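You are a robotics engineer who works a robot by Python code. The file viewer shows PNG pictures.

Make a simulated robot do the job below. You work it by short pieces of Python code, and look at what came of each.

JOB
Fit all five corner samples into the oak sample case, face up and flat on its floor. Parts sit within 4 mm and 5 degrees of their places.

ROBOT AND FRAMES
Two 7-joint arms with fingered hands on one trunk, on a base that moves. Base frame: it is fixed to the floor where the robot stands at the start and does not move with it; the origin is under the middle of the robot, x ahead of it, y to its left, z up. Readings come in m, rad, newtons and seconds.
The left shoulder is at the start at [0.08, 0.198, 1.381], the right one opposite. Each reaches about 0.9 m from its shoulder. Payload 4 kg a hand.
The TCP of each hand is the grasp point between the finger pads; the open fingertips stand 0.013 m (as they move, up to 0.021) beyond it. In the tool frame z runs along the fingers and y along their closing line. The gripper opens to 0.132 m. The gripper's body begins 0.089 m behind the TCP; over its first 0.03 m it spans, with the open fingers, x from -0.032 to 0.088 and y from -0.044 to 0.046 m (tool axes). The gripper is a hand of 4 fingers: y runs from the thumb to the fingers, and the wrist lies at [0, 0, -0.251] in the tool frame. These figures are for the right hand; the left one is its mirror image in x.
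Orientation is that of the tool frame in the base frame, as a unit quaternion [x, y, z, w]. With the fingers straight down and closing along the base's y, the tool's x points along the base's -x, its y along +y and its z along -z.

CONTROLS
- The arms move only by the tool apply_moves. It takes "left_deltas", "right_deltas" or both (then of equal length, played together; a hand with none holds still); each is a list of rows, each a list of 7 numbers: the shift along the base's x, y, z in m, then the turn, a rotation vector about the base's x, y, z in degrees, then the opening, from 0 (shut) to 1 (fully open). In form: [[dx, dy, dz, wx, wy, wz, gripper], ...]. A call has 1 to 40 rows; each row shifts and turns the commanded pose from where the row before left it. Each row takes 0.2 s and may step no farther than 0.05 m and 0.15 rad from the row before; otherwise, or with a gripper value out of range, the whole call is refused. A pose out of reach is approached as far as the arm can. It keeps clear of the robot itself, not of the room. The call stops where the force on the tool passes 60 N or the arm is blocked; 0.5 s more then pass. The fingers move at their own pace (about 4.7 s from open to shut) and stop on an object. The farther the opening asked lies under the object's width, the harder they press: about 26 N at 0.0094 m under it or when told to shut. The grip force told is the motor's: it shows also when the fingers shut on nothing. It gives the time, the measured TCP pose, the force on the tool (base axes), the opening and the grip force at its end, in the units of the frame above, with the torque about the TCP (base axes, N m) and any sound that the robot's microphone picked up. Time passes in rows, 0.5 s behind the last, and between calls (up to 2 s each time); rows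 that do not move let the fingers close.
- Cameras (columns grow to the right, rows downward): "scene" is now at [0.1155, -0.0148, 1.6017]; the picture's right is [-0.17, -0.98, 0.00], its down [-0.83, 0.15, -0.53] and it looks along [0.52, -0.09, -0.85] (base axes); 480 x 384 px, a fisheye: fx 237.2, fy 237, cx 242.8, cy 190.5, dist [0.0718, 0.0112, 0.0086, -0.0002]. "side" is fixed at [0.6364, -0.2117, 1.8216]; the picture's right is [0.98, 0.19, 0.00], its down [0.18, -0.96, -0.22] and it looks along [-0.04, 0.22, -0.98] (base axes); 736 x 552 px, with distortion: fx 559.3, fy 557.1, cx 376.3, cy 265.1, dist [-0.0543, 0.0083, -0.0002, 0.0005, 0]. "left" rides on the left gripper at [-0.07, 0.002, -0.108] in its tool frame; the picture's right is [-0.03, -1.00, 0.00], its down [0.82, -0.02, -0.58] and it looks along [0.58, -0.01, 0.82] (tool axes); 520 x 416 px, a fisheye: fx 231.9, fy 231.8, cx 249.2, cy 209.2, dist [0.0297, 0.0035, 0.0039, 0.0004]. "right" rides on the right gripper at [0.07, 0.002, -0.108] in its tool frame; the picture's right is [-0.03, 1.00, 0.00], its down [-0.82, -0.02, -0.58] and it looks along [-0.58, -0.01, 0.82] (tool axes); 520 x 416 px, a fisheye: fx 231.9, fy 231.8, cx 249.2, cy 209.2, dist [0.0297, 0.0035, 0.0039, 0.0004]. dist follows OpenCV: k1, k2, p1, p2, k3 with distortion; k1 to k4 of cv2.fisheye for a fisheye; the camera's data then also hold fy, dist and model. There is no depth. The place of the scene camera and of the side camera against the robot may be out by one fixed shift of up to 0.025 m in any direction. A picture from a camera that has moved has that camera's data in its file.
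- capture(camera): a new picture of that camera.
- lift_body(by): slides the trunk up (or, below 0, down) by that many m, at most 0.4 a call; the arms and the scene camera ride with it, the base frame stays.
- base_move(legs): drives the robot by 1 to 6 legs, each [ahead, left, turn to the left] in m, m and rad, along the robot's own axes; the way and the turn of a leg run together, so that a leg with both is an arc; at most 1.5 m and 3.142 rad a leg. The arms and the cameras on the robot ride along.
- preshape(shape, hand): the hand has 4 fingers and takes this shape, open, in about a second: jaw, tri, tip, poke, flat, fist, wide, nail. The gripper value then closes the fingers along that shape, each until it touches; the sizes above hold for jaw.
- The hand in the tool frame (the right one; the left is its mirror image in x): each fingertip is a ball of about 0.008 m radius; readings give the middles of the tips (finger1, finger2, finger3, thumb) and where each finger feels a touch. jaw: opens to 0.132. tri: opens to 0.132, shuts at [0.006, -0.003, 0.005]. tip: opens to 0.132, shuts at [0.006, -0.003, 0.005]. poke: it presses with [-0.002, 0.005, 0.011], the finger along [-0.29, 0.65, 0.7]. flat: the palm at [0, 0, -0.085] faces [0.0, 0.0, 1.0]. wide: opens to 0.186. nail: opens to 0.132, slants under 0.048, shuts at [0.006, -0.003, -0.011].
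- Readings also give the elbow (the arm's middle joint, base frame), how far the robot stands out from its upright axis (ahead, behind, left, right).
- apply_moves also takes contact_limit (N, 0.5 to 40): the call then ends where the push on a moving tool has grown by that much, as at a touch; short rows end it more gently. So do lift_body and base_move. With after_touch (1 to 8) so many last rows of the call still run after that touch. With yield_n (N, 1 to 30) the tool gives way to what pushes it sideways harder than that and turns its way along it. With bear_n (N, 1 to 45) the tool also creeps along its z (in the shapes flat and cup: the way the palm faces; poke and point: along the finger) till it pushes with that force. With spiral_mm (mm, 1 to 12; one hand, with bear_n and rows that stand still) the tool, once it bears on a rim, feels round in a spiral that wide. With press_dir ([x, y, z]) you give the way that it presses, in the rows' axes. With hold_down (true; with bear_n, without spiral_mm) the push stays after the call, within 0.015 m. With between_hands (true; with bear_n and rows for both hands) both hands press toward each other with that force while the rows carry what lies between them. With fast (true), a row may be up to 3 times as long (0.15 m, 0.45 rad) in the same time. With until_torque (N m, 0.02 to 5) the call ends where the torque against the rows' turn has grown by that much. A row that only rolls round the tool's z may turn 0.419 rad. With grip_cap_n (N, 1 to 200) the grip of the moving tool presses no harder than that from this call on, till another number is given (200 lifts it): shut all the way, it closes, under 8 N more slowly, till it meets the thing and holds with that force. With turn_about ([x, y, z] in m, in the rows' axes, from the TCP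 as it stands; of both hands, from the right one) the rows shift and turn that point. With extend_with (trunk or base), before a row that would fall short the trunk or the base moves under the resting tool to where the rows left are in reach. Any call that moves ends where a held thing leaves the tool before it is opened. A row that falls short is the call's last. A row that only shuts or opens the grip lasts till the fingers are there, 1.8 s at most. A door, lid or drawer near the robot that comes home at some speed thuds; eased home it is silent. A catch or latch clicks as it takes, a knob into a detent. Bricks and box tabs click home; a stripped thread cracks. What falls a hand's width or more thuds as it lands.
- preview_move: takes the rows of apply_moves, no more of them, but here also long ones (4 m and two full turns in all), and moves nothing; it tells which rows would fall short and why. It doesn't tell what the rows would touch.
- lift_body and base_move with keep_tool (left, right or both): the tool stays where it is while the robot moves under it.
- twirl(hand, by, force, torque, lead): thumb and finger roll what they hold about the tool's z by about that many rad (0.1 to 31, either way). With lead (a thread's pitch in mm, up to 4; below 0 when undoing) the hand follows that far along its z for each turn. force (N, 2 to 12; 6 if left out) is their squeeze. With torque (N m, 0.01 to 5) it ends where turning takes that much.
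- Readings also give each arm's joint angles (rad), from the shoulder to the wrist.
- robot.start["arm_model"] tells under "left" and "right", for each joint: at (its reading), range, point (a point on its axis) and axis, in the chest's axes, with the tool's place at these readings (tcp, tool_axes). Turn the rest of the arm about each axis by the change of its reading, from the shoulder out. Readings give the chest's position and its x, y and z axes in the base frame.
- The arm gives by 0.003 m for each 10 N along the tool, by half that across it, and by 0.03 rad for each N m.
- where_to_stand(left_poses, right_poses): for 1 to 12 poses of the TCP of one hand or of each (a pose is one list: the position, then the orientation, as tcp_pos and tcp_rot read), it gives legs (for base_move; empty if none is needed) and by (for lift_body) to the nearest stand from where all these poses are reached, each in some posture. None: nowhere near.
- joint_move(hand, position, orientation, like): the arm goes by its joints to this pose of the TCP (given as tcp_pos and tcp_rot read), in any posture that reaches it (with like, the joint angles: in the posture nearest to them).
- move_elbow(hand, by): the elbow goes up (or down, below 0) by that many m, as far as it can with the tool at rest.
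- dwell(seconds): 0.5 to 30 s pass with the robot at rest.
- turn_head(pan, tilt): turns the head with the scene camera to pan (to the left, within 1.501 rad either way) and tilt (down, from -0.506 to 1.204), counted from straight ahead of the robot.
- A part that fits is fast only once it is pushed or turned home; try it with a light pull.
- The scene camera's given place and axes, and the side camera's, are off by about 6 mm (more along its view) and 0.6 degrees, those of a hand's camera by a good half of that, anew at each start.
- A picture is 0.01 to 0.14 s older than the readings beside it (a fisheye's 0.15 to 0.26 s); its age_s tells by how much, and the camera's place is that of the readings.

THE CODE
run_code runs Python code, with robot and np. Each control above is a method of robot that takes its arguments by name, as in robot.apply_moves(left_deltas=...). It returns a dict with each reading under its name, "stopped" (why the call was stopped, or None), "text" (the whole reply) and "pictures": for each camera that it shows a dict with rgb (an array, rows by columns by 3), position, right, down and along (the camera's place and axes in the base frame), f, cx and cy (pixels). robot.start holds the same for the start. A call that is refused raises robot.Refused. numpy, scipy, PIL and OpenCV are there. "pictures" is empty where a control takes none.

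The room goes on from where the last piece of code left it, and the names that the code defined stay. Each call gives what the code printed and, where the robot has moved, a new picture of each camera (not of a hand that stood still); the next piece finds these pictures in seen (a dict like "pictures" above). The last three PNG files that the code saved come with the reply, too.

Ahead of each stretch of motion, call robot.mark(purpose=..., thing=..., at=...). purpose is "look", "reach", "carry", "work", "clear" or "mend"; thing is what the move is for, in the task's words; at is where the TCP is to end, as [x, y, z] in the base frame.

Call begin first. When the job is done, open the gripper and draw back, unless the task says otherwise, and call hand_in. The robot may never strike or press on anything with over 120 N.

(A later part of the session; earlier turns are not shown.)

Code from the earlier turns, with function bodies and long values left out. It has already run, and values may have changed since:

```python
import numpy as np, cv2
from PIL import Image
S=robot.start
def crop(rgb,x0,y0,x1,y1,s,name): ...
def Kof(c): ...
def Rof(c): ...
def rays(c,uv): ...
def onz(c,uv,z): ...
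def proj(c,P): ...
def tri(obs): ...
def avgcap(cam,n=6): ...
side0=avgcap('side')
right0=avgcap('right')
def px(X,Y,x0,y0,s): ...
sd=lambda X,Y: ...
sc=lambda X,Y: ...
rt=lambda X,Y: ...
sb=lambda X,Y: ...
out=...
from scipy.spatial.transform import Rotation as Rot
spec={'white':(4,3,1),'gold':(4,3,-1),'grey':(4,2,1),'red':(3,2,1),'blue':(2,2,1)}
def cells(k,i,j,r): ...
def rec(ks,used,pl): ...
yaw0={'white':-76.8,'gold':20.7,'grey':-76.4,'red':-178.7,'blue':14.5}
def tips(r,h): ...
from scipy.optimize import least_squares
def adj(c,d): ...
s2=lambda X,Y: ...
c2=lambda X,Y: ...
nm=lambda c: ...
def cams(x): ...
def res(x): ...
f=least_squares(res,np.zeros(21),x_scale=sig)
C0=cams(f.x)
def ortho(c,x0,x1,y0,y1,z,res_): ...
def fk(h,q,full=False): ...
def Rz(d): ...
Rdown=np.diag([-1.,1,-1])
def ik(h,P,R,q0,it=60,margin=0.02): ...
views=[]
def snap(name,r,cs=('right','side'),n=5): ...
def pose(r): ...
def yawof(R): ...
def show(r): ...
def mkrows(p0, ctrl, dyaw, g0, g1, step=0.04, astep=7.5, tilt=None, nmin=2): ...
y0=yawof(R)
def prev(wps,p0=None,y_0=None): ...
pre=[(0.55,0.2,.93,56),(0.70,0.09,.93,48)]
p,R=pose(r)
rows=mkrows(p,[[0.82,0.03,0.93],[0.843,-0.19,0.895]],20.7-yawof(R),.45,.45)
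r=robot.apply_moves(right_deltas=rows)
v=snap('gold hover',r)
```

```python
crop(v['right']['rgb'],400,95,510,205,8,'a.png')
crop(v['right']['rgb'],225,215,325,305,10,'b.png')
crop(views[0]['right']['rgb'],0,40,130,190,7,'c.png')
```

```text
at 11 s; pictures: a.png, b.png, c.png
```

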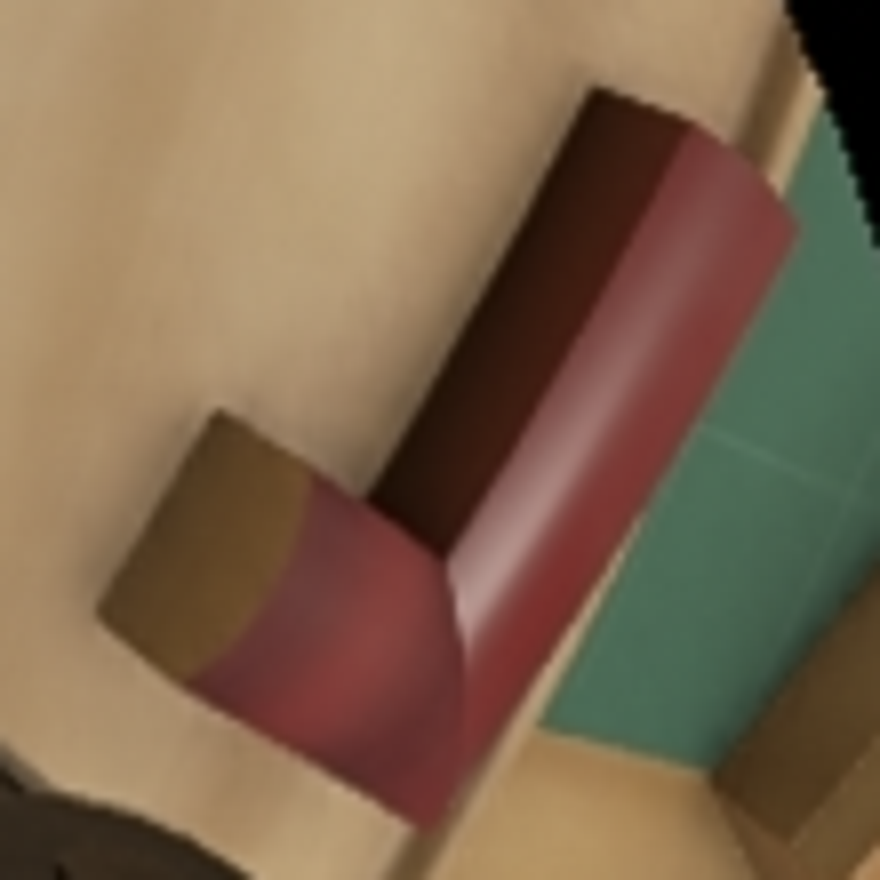

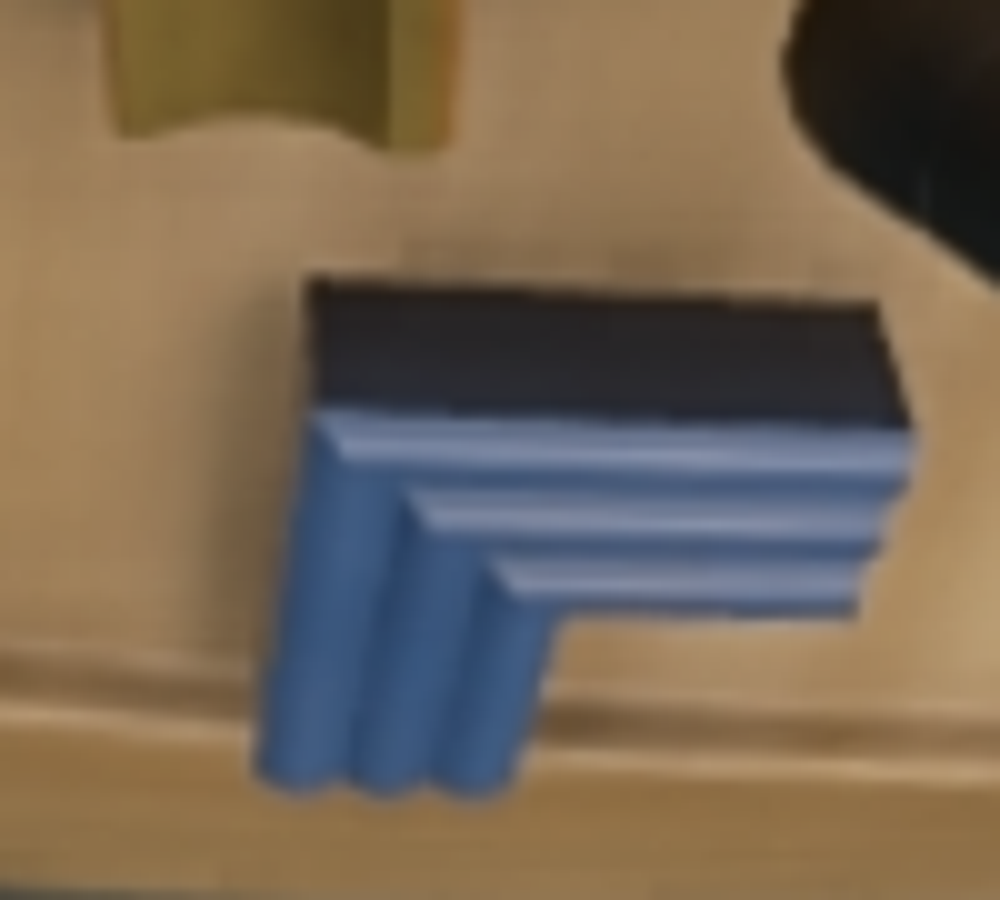

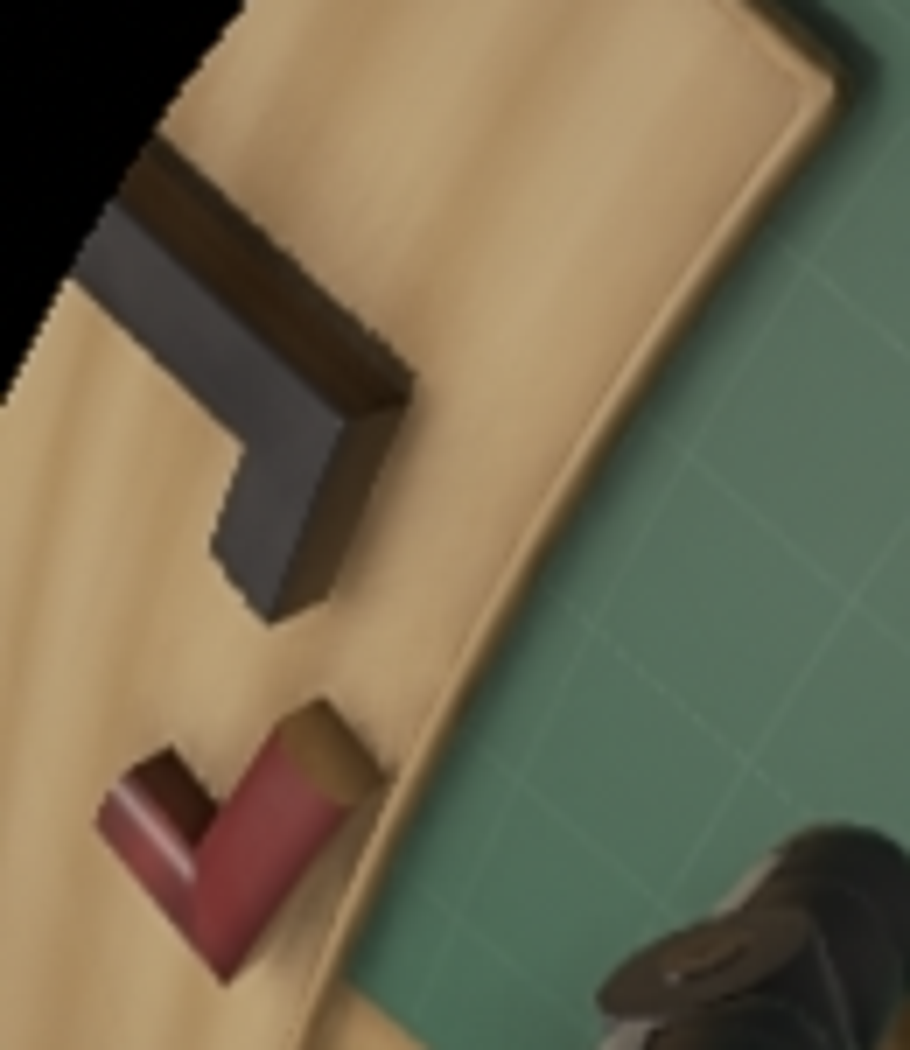

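```python
VW={'start':right0,**{w['name']:w['right'] for w in views}}
VR={'start':S,**{w['name']:w['r'] for w in views}}
# nominal hand camera in the tool frame
Rs=[];ts=[]
for n in VW:
    pp,RR=pose(VR[n]);Rs.append(RR.T@Rof(VW[n]));ts.append(RR.T@(VW[n]['position']-pp))
Rtc=Rot.from_matrix(Rs).mean().as_matrix();ttc=np.mean(ts,0);print(np.round(ts,4),Rtc.round(4))
def toolpose(c):
    R=Rof(c)@Rtc.T;return np.array(c['position'])-R@ttc,R
par={};prior={}
def addp(n,v,s): par[n]=np.atleast_1d(np.array(v,float));prior[n]=(par[n].copy(),np.broadcast_to(np.array(s,float),par[n].shape).copy())
addp('side',np.r_[f.x[:3]+f.x[3:6],f.x[6:9]],[.01]*3+[.01]*3)
addp('he',np.zeros(6),[.003]*3+[.006]*3)
addp('case',[.713,.219,-10],[.05,.05,10]);addp('cdim',[.121,.181,.012],.01);addp('cz',[.855,.84,.825],.02)
addp('cell',[.03,.002],[.002,.002]);addp('ztray',[.83],.02)
for k,o in out.items():
    P=onz(C0['side'],[sd(*o[0])],0.851)[0];addp(k,[P[0],P[1],yaw0[k]],[.05,.05,10]);addp('h'+k,[.02,.02],.004)
def addview(n,c=None):
    if c is not None: VW[n]=c
    addp('v'+n,np.zeros(6),[.0008]*3+[.0015]*3)
for n in VW: addview(n)
def tp(n,par):
    p,R=toolpose(VW[n]);d=par['v'+n];return p+d[:3],cv2.Rodrigues(d[3:])[0]@R
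def camat(c,p,R,par):
    c=dict(c);h=par['he'];c['position']=p+R@(ttc+h[:3]);c['right'],c['down'],c['along']=(R@cv2.Rodrigues(h[3:])[0]@Rtc).T;return c
def cam(n,par):
    if n=='side': return adj(side0,par['side'])
    return camat(VW[n],*tp(n,par),par)
def local(k,par):
    a,b,h=spec[k];c,g=par['cell'];A,B,W=a*c-g,b*c-g,c-g;ho,hi=par['h'+k]
    T=np.array([[0,0,ho],[A,0,ho],[A,W,hi],[W,W,hi],[W,B,hi],[0,B,ho]])*[1,h,1]
    return np.vstack([T,T*[1,1,0]])   # 0-5 top, 6-11 bottom
def verts(k,par,n=None):
    if k=='case':
        W,L,t=par['cdim'];zr,zf,zt=par['cz'];s=np.array([[-1,-1],[1,-1],[1,1],[-1,1]])
        I=s*[W/2,L/2];O=s*[W/2+t,L/2+t];one=np.ones((4,1))
        Q=np.vstack([np.c_[I,one*zr],np.c_[O,one*zr],np.c_[I,one*zf],np.c_[O,one*zt]])
        return Q@Rz(par['case'][2]).T+[*par['case'][:2],0]
    return local(k,par)@Rz(par[k][2]).T+[*par[k][:2],par['ztray'][0]]
OB=[]
def ob(view,k,cr,d,s=.4): OB.append((view,k,list(d.keys()),np.array([px(*q,*cr) for q in d.values()]),s))
for k,o in out.items(): ob('side',k,(315,270,4),dict(enumerate(o)))
ob('side','case',(395,105,7),{**dict(enumerate([(160,741),(600,903),(809,293),(383,150),(95,768),(630,958),(866,276),(356,97)])),10:(798,318),11:(380,177),12:(90,800),13:(612,992)})
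cr=(135,195,6)
ob('start','white',cr,{0:(319,304),3:(276,386),5:(430,492),4:(360,506)})
ob('start','grey',cr,{0:(1021,437),3:(948,497),2:(690,543),5:(1038,541),4:(958,546),6:(1016,394),7:(668,458),1:(671,503)})
ob('start','red',cr,{0:(1099,682),5:(963,693),10:(964,627),8:(1060,528)})
ob('start','gold',cr,{6:(585,647),11:(398,683),5:(395,724),4:(428,745),3:(553,724),2:(643,810),1:(694,806)})
ob('start','blue',cr,{6:(698,802),11:(820,787),5:(823,820),0:(701,835)})
cr=(0,40,7)
ob('stand','grey',cr,{0:(343,421),5:(272,625),4:(209,547),3:(244,446),11:(328,599),6:(404,403)})
ob('stand','red',cr,{0:(226,986),5:(96,822),10:(171,747),8:(323,698),2:(279,730),1:(343,805),7:(385,778)})
cr=(15,0,6)
ob('pass','grey',cr,{4:(313,92),5:(424,154),11:(510,166)})
ob('pass','red',cr,{0:(304,875),5:(88,660),4:(145,541),10:(207,523),3:(254,640),2:(421,345),8:(490,336),1:(546,458)})
ob('pass','case',(125,90,5),{0:(738,181),1:(146,521),2:(622,1024),3:(1072,864),4:(768,70),5:(66,500),6:(615,1054),7:(1124,875),9:(186,503),10:(626,988),11:(1050,831),12:(750,51)})
ob('gold hover','gold',(120,40,5),{0:(772,175),1:(751,950),2:(583,944),3:(547,401),4:(116,434),5:(74,235)})
ob('gold hover','red',(400,95,8),{8:(594,85),2:(694,124),1:(800,228),3:(446,560),10:(218,408),4:(314,474),11:(96,610),5:(186,682),0:(432,836)})
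ob('gold hover','blue',(225,215,10),{6:(305,278),11:(878,303),0:(313,410),5:(912,428)})
TIPS=[(np.array([[.018,.0372,.005],[-.018,.0372,.005],[-.018,-.0372,.005],[.018,-.0375,.005]]),np.array([px(*q,120,40,5) for q in [(1024,620),(979,903),(360,913),(301,633)]])),
(np.array([[.018,.074,.005],[-.018,.074,.005],[-.018,-.074,.005],[.018,-.074,.005]]),np.array([px(*q,100,120,4) for q in [(1143,186),(1080,398),(152,414),(82,205)]]))]
EXTRA=[]
def resid(par,verbose=False):
    r=[(par[n]-prior[n][0])/prior[n][1] for n in par];cc={}
    for view,k,idx,uv,s in OB:
        if view not in cc: cc[view]=cam(view,par)
        e=proj(cc[view],verts(k,par,view)[idx])-uv;r.append(e.ravel()/s)
        if verbose: print(view,k,'rms %.2f max %.2f'%(np.sqrt((e**2).mean()),np.abs(e).max()))
    c=camat(right0,np.zeros(3),np.eye(3),par)
    for P,uv in TIPS:
        e=proj(c,P)-uv;r.append(e.ravel()/.6)
        if verbose: print('tips',e.round(1).tolist())
    for fn in EXTRA: r.append(fn(par))
    return np.concatenate(r)
def solve(names=None):
    global sdv
    names=list(par) if names is None else names
    sz=np.cumsum([0]+[len(par[n]) for n in names]);sc_=np.concatenate([prior[n][1] for n in names]);x0=np.concatenate([par[n] for n in names])
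    un=lambda x:{**par,**{n:(x0+(x-1)*sc_)[sz[i]:sz[i+1]] for i,n in enumerate(names)}}
    o=least_squares(lambda x:resid(un(x)),np.ones(len(x0)),loss='soft_l1',f_scale=2,max_nfev=15)
    par.update(un(o.x));sd_=np.sqrt(np.diag(np.linalg.inv(o.jac.T@o.jac)))*sc_
    sdv={n:sd_[sz[i]:sz[i+1]] for i,n in enumerate(names)};return o.cost
np.set_printoptions(suppress=True,linewidth=160)
print(solve());resid(par,True)
for n in par: print(n,par[n].round(4),sdv[n].round(4))
```

```text
[[ 0.0694  0.0018 -0.1093]
 [ 0.0704  0.0004 -0.1093]
 [ 0.0704 -0.0003 -0.1099]
 [ 0.0702  0.0018 -0.1083]
 [ 0.0695  0.0008 -0.108 ]] [[-0.0255 -0.8164 -0.5769]
 [ 0.9997 -0.0217 -0.0134]
 [-0.0015 -0.5771  0.8167]]
165.34014756235962
side white rms 0.41 max 0.74
side grey rms 0.24 max 0.45
side red rms 0.30 max 0.74
side blue rms 0.31 max 0.64
side gold rms 0.33 max 0.56
side case rms 0.38 max 1.05
start white rms 0.50 max 1.23
start grey rms 0.42 max 0.87
start red rms 0.27 max 0.65
start gold rms 0.44 max 0.70
start blue rms 0.23 max 0.35
stand grey rms 0.39 max 0.90
stand red rms 0.54 max 1.48
pass grey rms 0.30 max 0.43
pass red rms 0.67 max 1.23
pass case rms 1.03 max 2.98
gold hover gold rms 0.25 max 0.65
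gold hover red rms 0.59 max 1.39
gold hover blue rms 0.23 max 0.53
tips [[-0.2, 0.6], [-0.1, -0.3], [-1.1, 0.2], [-0.8, 1.0]]
tips [[-0.1, 0.1], [0.3, -1.0], [-1.8, -0.3], [-1.6, 0.8]]
side [-0.0088  0.0089  0.0139  0.0082  0.0012  0.0051] [0.0048 0.0046 0.0023 0.0045 0.0047 0.0019]
he [-0.0048 -0.0013  0.0074 -0.0002  0.0047 -0.0024] [0.0003 0.0003 0.0004 0.0016 0.0017 0.0016]
case [ 0.7126  0.2192 -9.6928] [0.0008 0.001  0.1237]
cdim [0.1236 0.1834 0.0127] [0.0006 0.0009 0.0002]
cz [0.8536 0.8416 0.8263] [0.0011 0.0013 0.002 ]
cell [0.0302 0.0019] [0.0001 0.0002]
ztray [0.8261] [0.0008]
white [  0.5713  -0.2616 -76.2002] [0.0008 0.0008 0.2738]
hwhite [0.0196 0.0207] [0.0009 0.001 ]
grey [  0.6333  -0.047  -75.9095] [0.0006 0.0006 0.2331]
hgrey [0.0212 0.0164] [0.0005 0.0005]
red [   0.8004    0.0119 -178.8139] [0.0008 0.0007 0.1794]
hred [0.0167 0.0162] [0.0003 0.0003]
blue [ 0.9285 -0.1551 15.3426] [0.0011 0.0008 0.3752]
hblue [0.0182 0.0199] [0.0005 0.0016]
gold [ 0.7822 -0.1986 20.9627] [0.0008 0.0007 0.1489]
hgold [0.0209 0.0185] [0.0006 0.0006]
vstart [-0.0002 -0.0004 -0.0001 -0.0003  0.0002 -0.0005] [0.0007 0.0007 0.0007 0.0014 0.0013 0.0012]
vstand [-0.0003  0.0001 -0.0003  0.0002  0.0005 -0.0001] [0.0007 0.0006 0.0007 0.0014 0.0014 0.0013]
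vlow [-0.  0.  0.  0. -0.  0.] [0.0008 0.0008 0.0008 0.0015 0.0015 0.0015]
vpass [ 0.001  -0.      0.0004 -0.0002 -0.0004  0.0005] [0.0006 0.0006 0.0006 0.0014 0.0014 0.0013]
vgold hover [-0.0005  0.0004  0.      0.0002  0.0002  0.0003] [0.0007 0.0007 0.0006 0.0014 0.0014 0.0013]
at 11 s; pictures: none, as the robot has not moved
```

```python
addp('cz',[.855,.84,.825,.855],.02);addp('fs',[0.],[.005]);addp('he',np.zeros(6),[.006]*3+[.006]*3)
def camat(c,p,R,par):
    c=dict(c);h=par['he'];c['position']=p+R@(ttc+h[:3]);c['right'],c['down'],c['along']=(R@cv2.Rodrigues(h[3:])[0]@Rtc).T
    c['f']*=1+par['fs'][0];c['fy']*=1+par['fs'][0];return c
def verts(k,par,n=None):
    if k.startswith('case'):
        W,L,t=par['cdim'];zr,zf,zt,zo=par['cz'];s=np.array([[-1,-1],[1,-1],[1,1],[-1,1]])
        I=s*[W/2,L/2];O=s*[W/2+t,L/2+t];one=np.ones((4,1))
        Q=np.vstack([np.c_[I,one*zr],np.c_[O,one*zo],np.c_[I,one*zf],np.c_[O,one*zt]])
        return Q@Rz(par[k][2]).T+[*par[k][:2],0]
    b=k.split('@')[0]
    if '@hand' in k:   # pose in the tool frame
        p,R=tp(n,par);d=par[k];return (local(b,par)@(Rdown@Rot.from_euler('zyx',d[3:],degrees=True).as_matrix()).T+d[:3])@R.T+p
    return local(b,par)@Rz(par[k][2]).T+[*par[k][:2],par['cz'][1] if '@in' in k else par['ztray'][0]]
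print(solve());resid(par,True)
for n in par: print(n,par[n].round(4),sdv[n].round(4))
def overlay(n,ks,box,s,name,c=None):
    c=cam(n,par) if c is None else c;x0,y0,x1,y1=box
    im=np.array(Image.fromarray(c['rgb']).crop(box).resize(((x1-x0)*s,(y1-y0)*s),Image.BICUBIC))
    im=(255*(im/255.)**.75).astype(np.uint8)
    for k in ks:
        Vv=verts(k,par,n);loops=[range(0,4),range(4,8),range(8,12)] if k.startswith('case') else [range(6)]
        for lp,col in zip(loops,[(0,255,255),(255,0,255),(255,255,0)]):
            lp=list(lp)
            for a,b in zip(lp,lp[1:]+lp[:1]):
                m=max(3,int(np.linalg.norm(Vv[a]-Vv[b])/.004));q=(proj(c,np.linspace(Vv[a],Vv[b],m))+.5-[x0,y0])*s
                for u in q: cv2.circle(im,(int(u[0]),int(u[1])),1,col,-1)
    Image.fromarray(im).save(name)
overlay('pass',['case'],(125,90,365,310),5,'a.png');overlay('gold hover',['gold'],(120,40,360,260),5,'b.png')
```

```text
141.33524704020027
side white rms 0.35 max 0.83
side grey rms 0.25 max 0.46
side red rms 0.32 max 0.71
side blue rms 0.27 max 0.52
side gold rms 0.32 max 0.53
side case rms 0.35 max 0.93
start white rms 0.36 max 0.88
start grey rms 0.30 max 0.68
start red rms 0.25 max 0.56
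start gold rms 0.35 max 0.59
start blue rms 0.26 max 0.39
stand grey rms 0.30 max 0.65
stand red rms 0.53 max 1.38
pass grey rms 0.29 max 0.45
pass red rms 0.62 max 1.13
pass case rms 1.00 max 3.02
gold hover gold rms 0.23 max 0.65
gold hover red rms 0.60 max 1.49
gold hover blue rms 0.18 max 0.39
tips [[0.2, 0.6], [0.3, -0.6], [-0.1, -0.2], [0.4, 0.9]]
tips [[-0.2, 0.1], [0.2, -1.3], [-0.7, -0.6], [-0.3, 0.6]]
side [-0.01    0.0101  0.0119  0.0071 -0.0003  0.0048] [0.0048 0.0046 0.0024 0.0045 0.0047 0.002 ]
he [-0.0047 -0.0019  0.0071 -0.0014  0.0043 -0.0031] [0.0004 0.0003 0.0004 0.0016 0.0017 0.0017]
case [ 0.7129  0.2176 -9.6793] [0.0009 0.001  0.1289]
cdim [0.1229 0.1826 0.0126] [0.0006 0.0009 0.0002]
cz [0.8559 0.8435 0.828  0.855 ] [0.0011 0.0012 0.002  0.0011]
cell [0.0301 0.0019] [0.0001 0.0002]
ztray [0.8278] [0.0008]
white [  0.5715  -0.2616 -76.1376] [0.0009 0.0008 0.2692]
hwhite [0.0186 0.0199] [0.001 0.001]
grey [  0.6338  -0.0473 -76.0829] [0.0007 0.0007 0.2305]
hgrey [0.0205 0.0159] [0.0005 0.0005]
red [   0.8002    0.0115 -178.8916] [0.0009 0.0008 0.1853]
hred [0.0167 0.0163] [0.0003 0.0003]
blue [ 0.9276 -0.1552 15.2101] [0.0011 0.0009 0.3726]
hblue [0.018  0.0198] [0.0005 0.0016]
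gold [ 0.782  -0.1984 20.962 ] [0.0008 0.0008 0.1526]
hgold [0.0201 0.0177] [0.0006 0.0006]
vstart [-0.0001 -0.0008 -0.     -0.0005  0.0008 -0.0004] [0.0007 0.0007 0.0007 0.0014 0.0014 0.0012]
vstand [-0.0007  0.0004 -0.0001  0.0003 -0.0001 -0.0002] [0.0008 0.0007 0.0007 0.0015 0.0014 0.0014]
vlow [0. 0. 0. 0. 0. 0.] [0.0008 0.0008 0.0008 0.0015 0.0015 0.0015]
vpass [ 0.0019 -0.0006  0.0002  0.0006 -0.0003  0.0003] [0.0007 0.0006 0.0006 0.0014 0.0014 0.0013]
vgold hover [-0.0005  0.0011 -0.0001  0.001   0.0004 -0.    ] [0.0008 0.0008 0.0006 0.0015 0.0014 0.0012]
fs [-0.0033] [0.0023]
at 11 s; pictures: a.png, b.png
```

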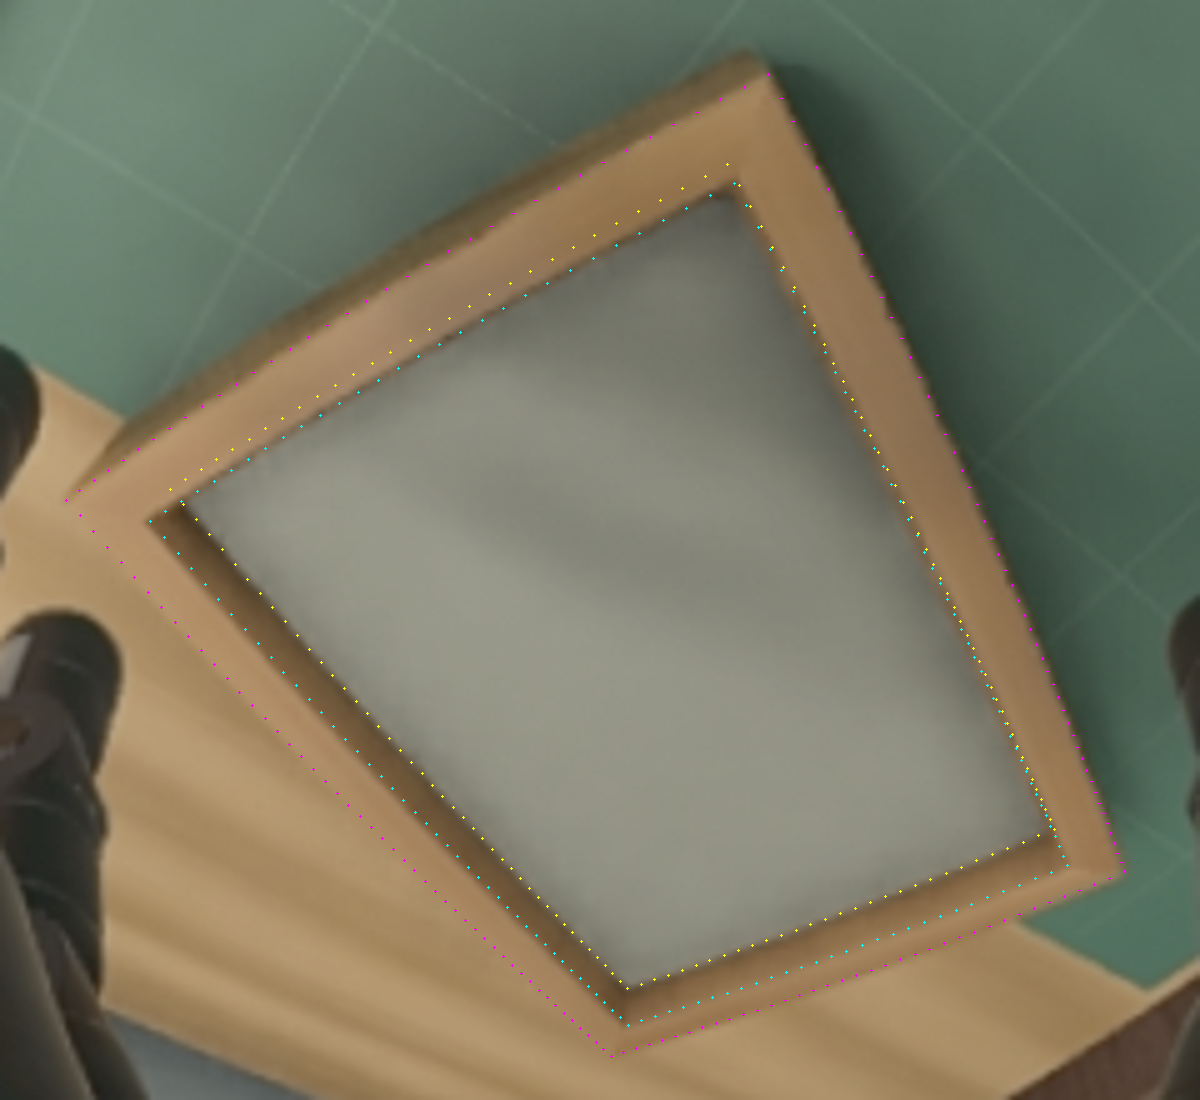

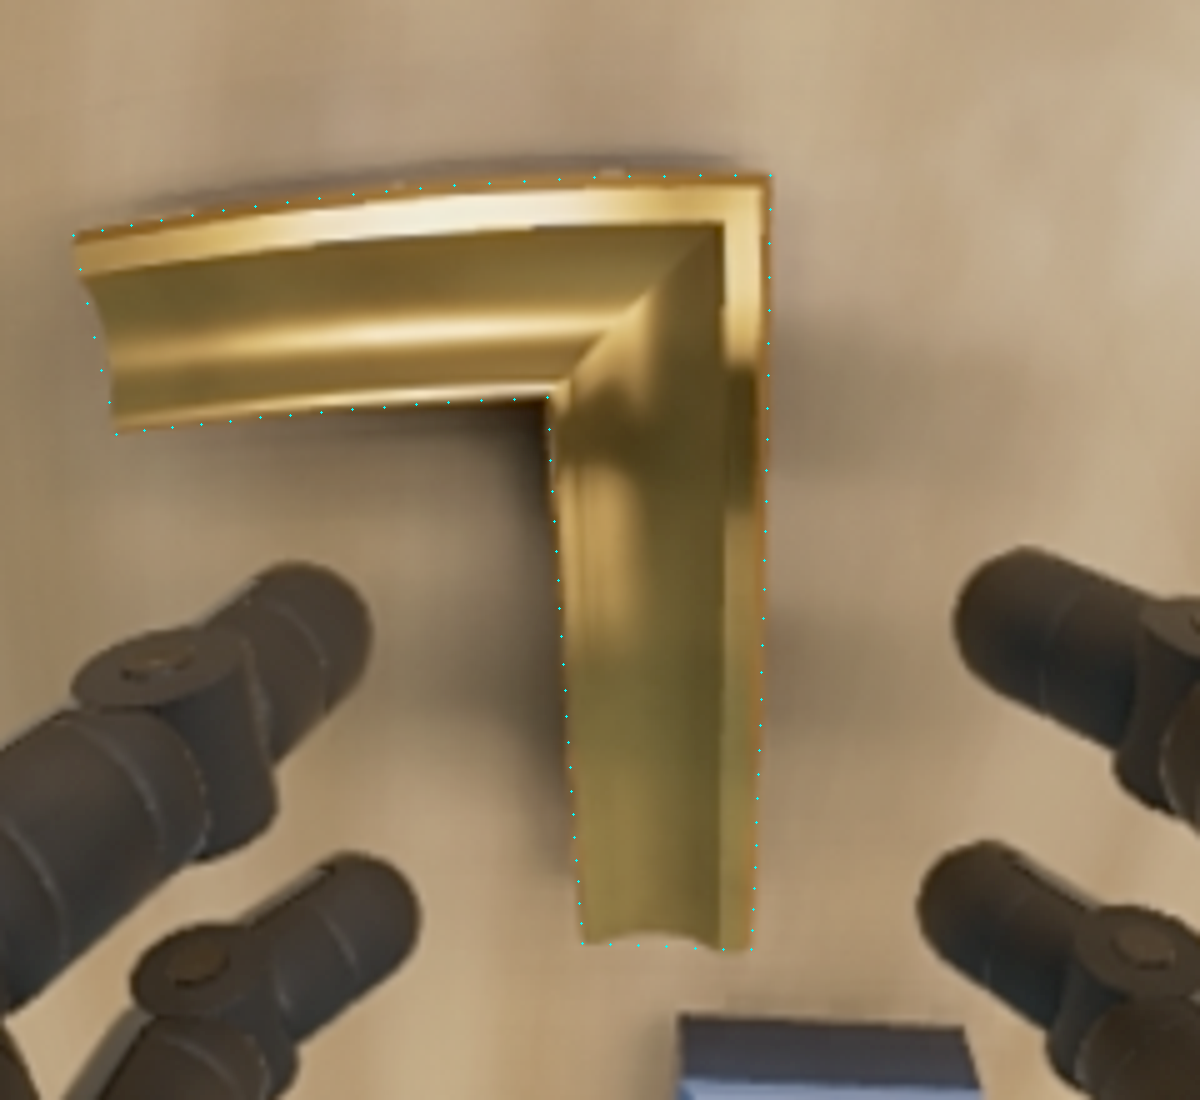

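```python
OB[:]=[(a,k,[i for i in idx if not(k=='case' and i>=12)],uv[[j for j,i in enumerate(idx) if not(k=='case' and i>=12)]],s) for a,k,idx,uv,s in OB]
addp('fs',[0.],[.002]);print(solve(),par['ztray'],par['cz'],par['cdim'],par['cell'],par['he'])
def grasp_pt(k,along,hball):
    h=spec[k][2];return Rz(par[k][2])@[along,h*.014,0]+[*par[k][:2],par['ztray'][0]+hball+.005]
p,R=tp('gold hover',par);T=grasp_pt('gold',.059,.0145);print(p,T,yawof(R))
robot.mark(purpose="reach",thing="gold corner sample",at=T.tolist())
rows=mkrows(p,[T+[0,0,.015],T],par['gold'][2]-yawof(R),.32,.32,step=.015)
r=robot.apply_moves(right_deltas=rows,contact_limit=6);show(r)
if r['stopped'] is None:
    r=robot.apply_moves(right_deltas=[[0,0,0,0,0,0,.13]],grip_cap_n=15);show(r);print(r['text'])
v=snap('gold grip',r);addview('gold grip',v['right'])
overlay('gold grip',['gold'],(70,30,350,290),4,'a.png')
```

```text
140.83457013061377 [0.82757674] [0.85612635 0.84380595 0.825      0.85524055] [0.12268102 0.18229924 0.0126269 ] [0.03007836 0.0018576 ] [-0.00454909 -0.00190093  0.00690941 -0.0012631   0.0040687  -0.00298051]
[ 0.84332937 -0.18961916  0.89287549] [ 0.84217442 -0.19025202  0.84707674] 21.000737542121268
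stop None | t 13.1 p [ 0.8429 -0.1916  0.8462] yaw 20.98 tilt [-0.07 -0.25] F [0.1, 0.5, 0.2] M [-0.02, 0.02, -0.03] w 0.0422 gf 0.1
   q [1.218, 0.342, 0.672, 0.777, 2.332, 2.246, 0.272] chest [0.1113, -0.1044, 1.2845] elbow [0.5391, -0.1515, 1.0673] tips [[0.0178, 0.0293, 0.0043], [-0.0179, 0.0296, 0.0051], [-0.018, -0.0288, 0.0054], [0.0176, -0.0289, 0.005]] {}
stop None | t 13.9 p [ 0.843  -0.1916  0.8462] yaw 20.98 tilt [-0.07 -0.25] F [-0.6, 0.1, -0.1] M [-0.04, 0.04, -0.02] w 0.0265 gf 14.8
   q [1.218, 0.34, 0.672, 0.777, 2.332, 2.246, 0.272] chest [0.1114, -0.1044, 1.2845] elbow [0.5391, -0.1515, 1.0673] tips [[0.0176, 0.0192, 0.0054], [-0.0185, 0.0188, 0.0043], [-0.0172, -0.0198, 0.0046], [0.0184, -0.0198, 0.0043]] {'right_touch': [[0.0173, 0.014, 0.0044], [-0.0182, 0.0141, 0.0043], [-0.0183, -0.014, 0.0042], [0.0186, -0.0146, 0.0049]]}
time_s: 13.9
left_tcp_pos: [0.155, 0.2814, 0.9328]
left_tcp_rot: [-0.519, 0.855, 0.001, -0.001]
left_contact_force: [0.0, 1.2, -0.9]
left_mean force: [0.01, 0.23, 0.13]
left_moment: [-0.02, -0.03, 0.01]
left_gripper_width: 0.1322
left_grasp_force: 0.1
left_shape: jaw
left_fingertips: [[-0.0186, 0.074, 0.0049], [0.0188, 0.0747, 0.0042], [0.0179, -0.0737, 0.0053], [-0.0179, -0.0742, 0.0048]]
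left_joint angles: [-0.208, -0.932, 1.627, 1.344, 1.923, 2.779, -2.581]
left_elbow: [-0.0298, 0.0577, 1.0815]
right_tcp_pos: [0.843, -0.1916, 0.8462]
right_tcp_rot: [-0.182, 0.983, -0.002, -0.001]
right_contact_force: [-0.6, 0.1, -0.1]
right_mean force: [-0.29, -0.02, 0.34]
right_moment: [-0.04, 0.04, -0.02]
right_gripper_width: 0.0265
right_grasp_force: 14.8
right_shape: jaw
right_fingertips: [[0.0176, 0.0192, 0.0054], [-0.0185, 0.0188, 0.0043], [-0.0172, -0.0198, 0.0046], [0.0184, -0.0198, 0.0043]]
right_touch: [[0.0173, 0.014, 0.0044], [-0.0182, 0.0141, 0.0043], [-0.0183, -0.014, 0.0042], [0.0186, -0.0146, 0.0049]]
right_joint angles: [1.218, 0.34, 0.672, 0.777, 2.332, 2.246, 0.272]
right_elbow: [0.5391, -0.1515, 1.0673]
right joints allow a turn about the tool's z of: [2.793, -3.491]
trunk travel left (down, up): [-0.694, 0.146]
robot x, y, heading: [0.1078, -0.1007, 1.096]
stands out: [0.458, 0.275, 0.287, 0.754]
chest position: [0.1114, -0.1044, 1.2845]
chest axes: [[0.4602, 0.8878, -0.001], [-0.8878, 0.4602, 0.0016], [0.0019, 0.0002, 1.0]]
head pan, tilt: [-0.173, 1.009]
at 14 s; pictures: scene, right, side, a.png
```

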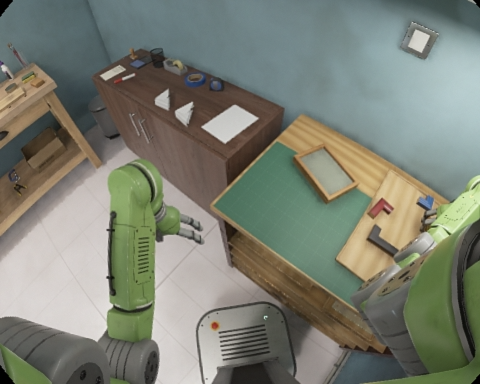

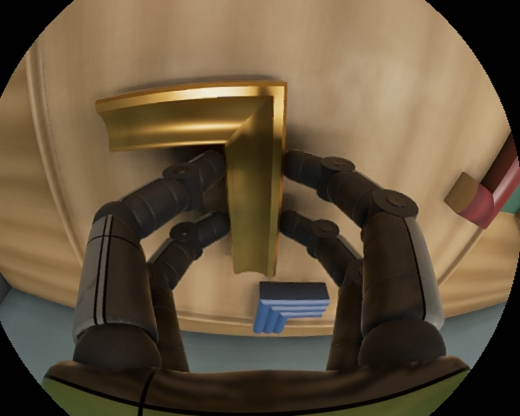

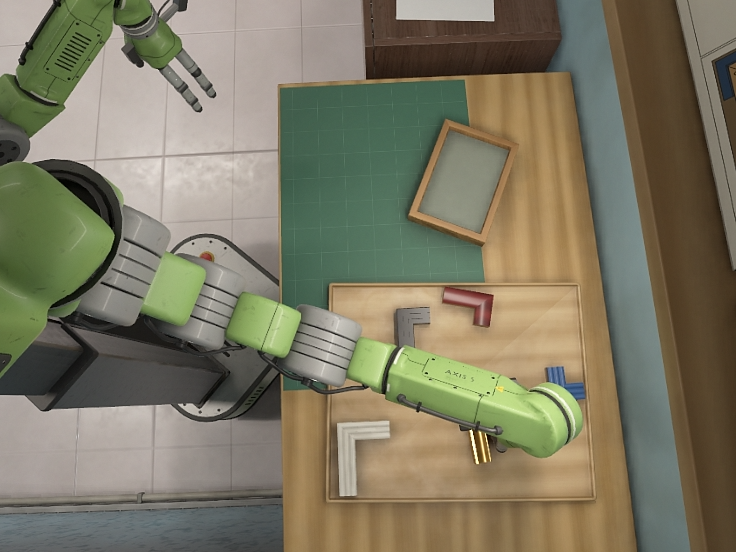

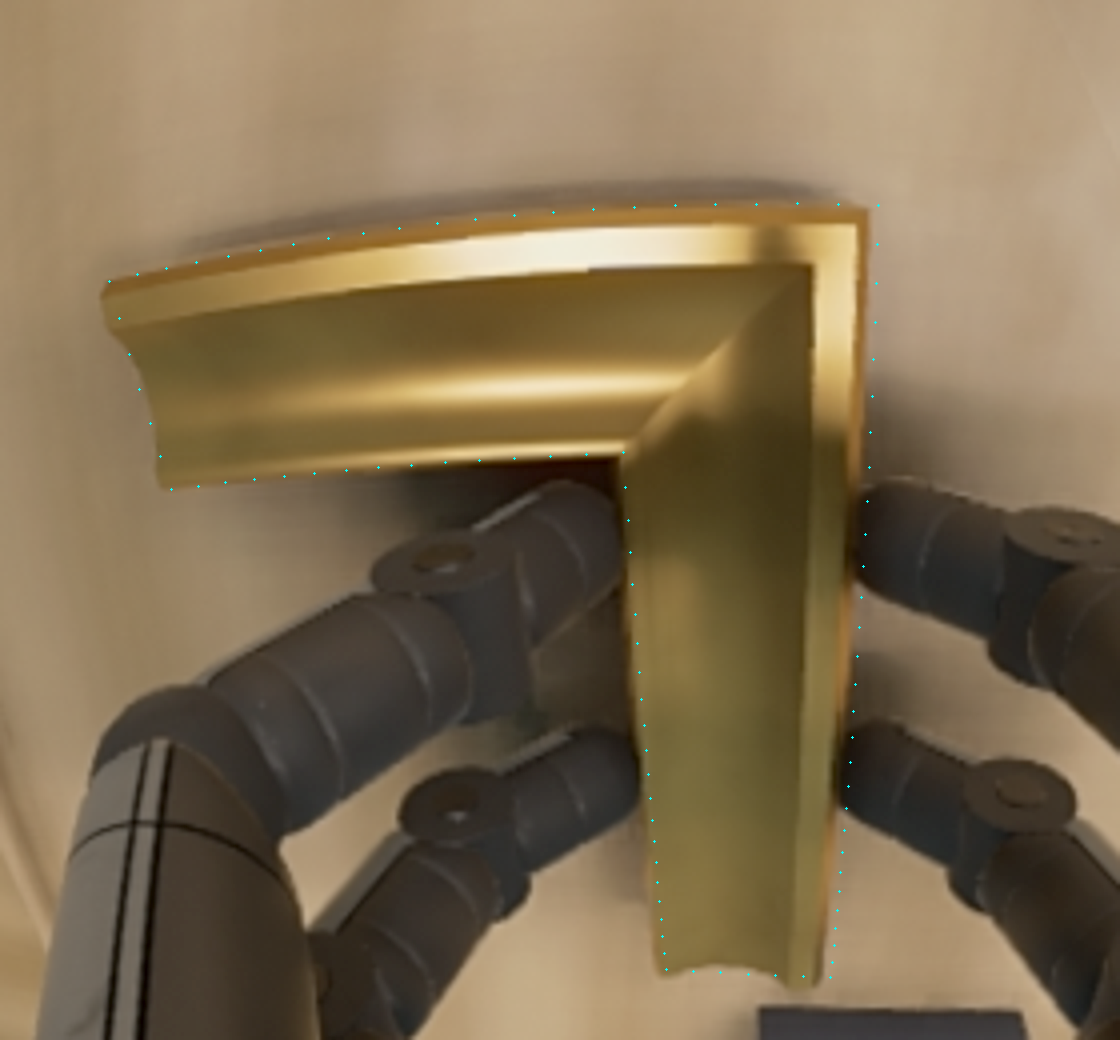

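```python
def casept(x,y,z,k='case'): return Rz(par[k][2])@[x,y,0]+[*par[k][:2],z]
def carry(p0,T,dyaw,g0,g1,zt=.905,mid=None,step=.042,astep=8.0,lead=2,tail=1):
    # rise, swing over and sink in one flowing path
    p0=np.array(p0);T=np.array(T);mid=(p0[:2]+T[:2])/2 if mid is None else np.array(mid)
    for n in range(4,38):
        w=np.minimum(np.minimum(np.arange(n)+.7,n-np.arange(n)-.3),3);t=np.r_[np.zeros(lead+1),np.cumsum(w)/w.sum(),np.ones(tail)]
        xy=np.outer((1-t)**2,p0[:2])+np.outer(2*t*(1-t),mid)+np.outer(t**2,T[:2]);N=len(t)
        up=np.interp(np.arange(N),[0,1,2,3,4],[0,.16,.5,.85,1]);dn=np.interp(np.arange(N)[::-1],[0,1,2,3],[1,.72,.3,0])
        z=p0[2]+(zt-p0[2])*up+(T[2]-zt)*dn;d=np.diff(np.c_[xy,z],axis=0);dt=np.diff(t)
        if np.linalg.norm(d,axis=1).max()<=step and abs(dyaw)*dt.max()<=astep:break
    return [[*map(float,d[i]),0.,0.,float(dyaw*dt[i]),float(g0+(g1-g0)*t[i+1])] for i in range(len(d))]
p,R=tp('gold grip',par);T=casept(0,.075,.886)
rows=carry(p,T,par['case'][2]-yawof(R),.13,.13)
print(len(rows),robot.preview_move(right_deltas=rows)['text'])
robot.mark(purpose="carry",thing="gold corner sample",at=casept(0,.075,.869).tolist())
r=robot.apply_moves(right_deltas=rows);show(r)
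v=snap('gold over',r);addview('gold over',v['right'])
overlay('gold over',['case'],(20,30,370,300),4,'a.png')
```

```text
18 every row is in reach
right fingertips at the last pose, as now bent (base frame): [[0.71, 0.315, 0.882], [0.745, 0.309, 0.883], [0.739, 0.27, 0.883], [0.703, 0.276, 0.882]]
stop None | t 17.9 p [0.7238 0.2931 0.887 ] yaw -9.87 tilt [-0.13 -0.22] F [0.9, 0.4, -1.4] M [-0.01, 0.02, -0.02] w 0.0264 gf 15.1
   q [0.288, 0.749, 0.227, 0.855, 2.29, 2.314, 1.698] chest [0.1125, -0.1015, 1.2838] elbow [0.5132, 0.0722, 1.1004] tips [[0.0182, 0.0191, 0.0037], [-0.0185, 0.0188, 0.0043], [-0.0172, -0.0198, 0.0046], [0.0184, -0.0198, 0.0043]] {'right_touch': [[0.0183, 0.0139, 0.005], [-0.0185, 0.0135, 0.0044], [-0.0184, -0.0152, 0.0045], [0.0182, -0.0145, 0.0046]]}
at 18 s; pictures: scene, right, side, a.png
```

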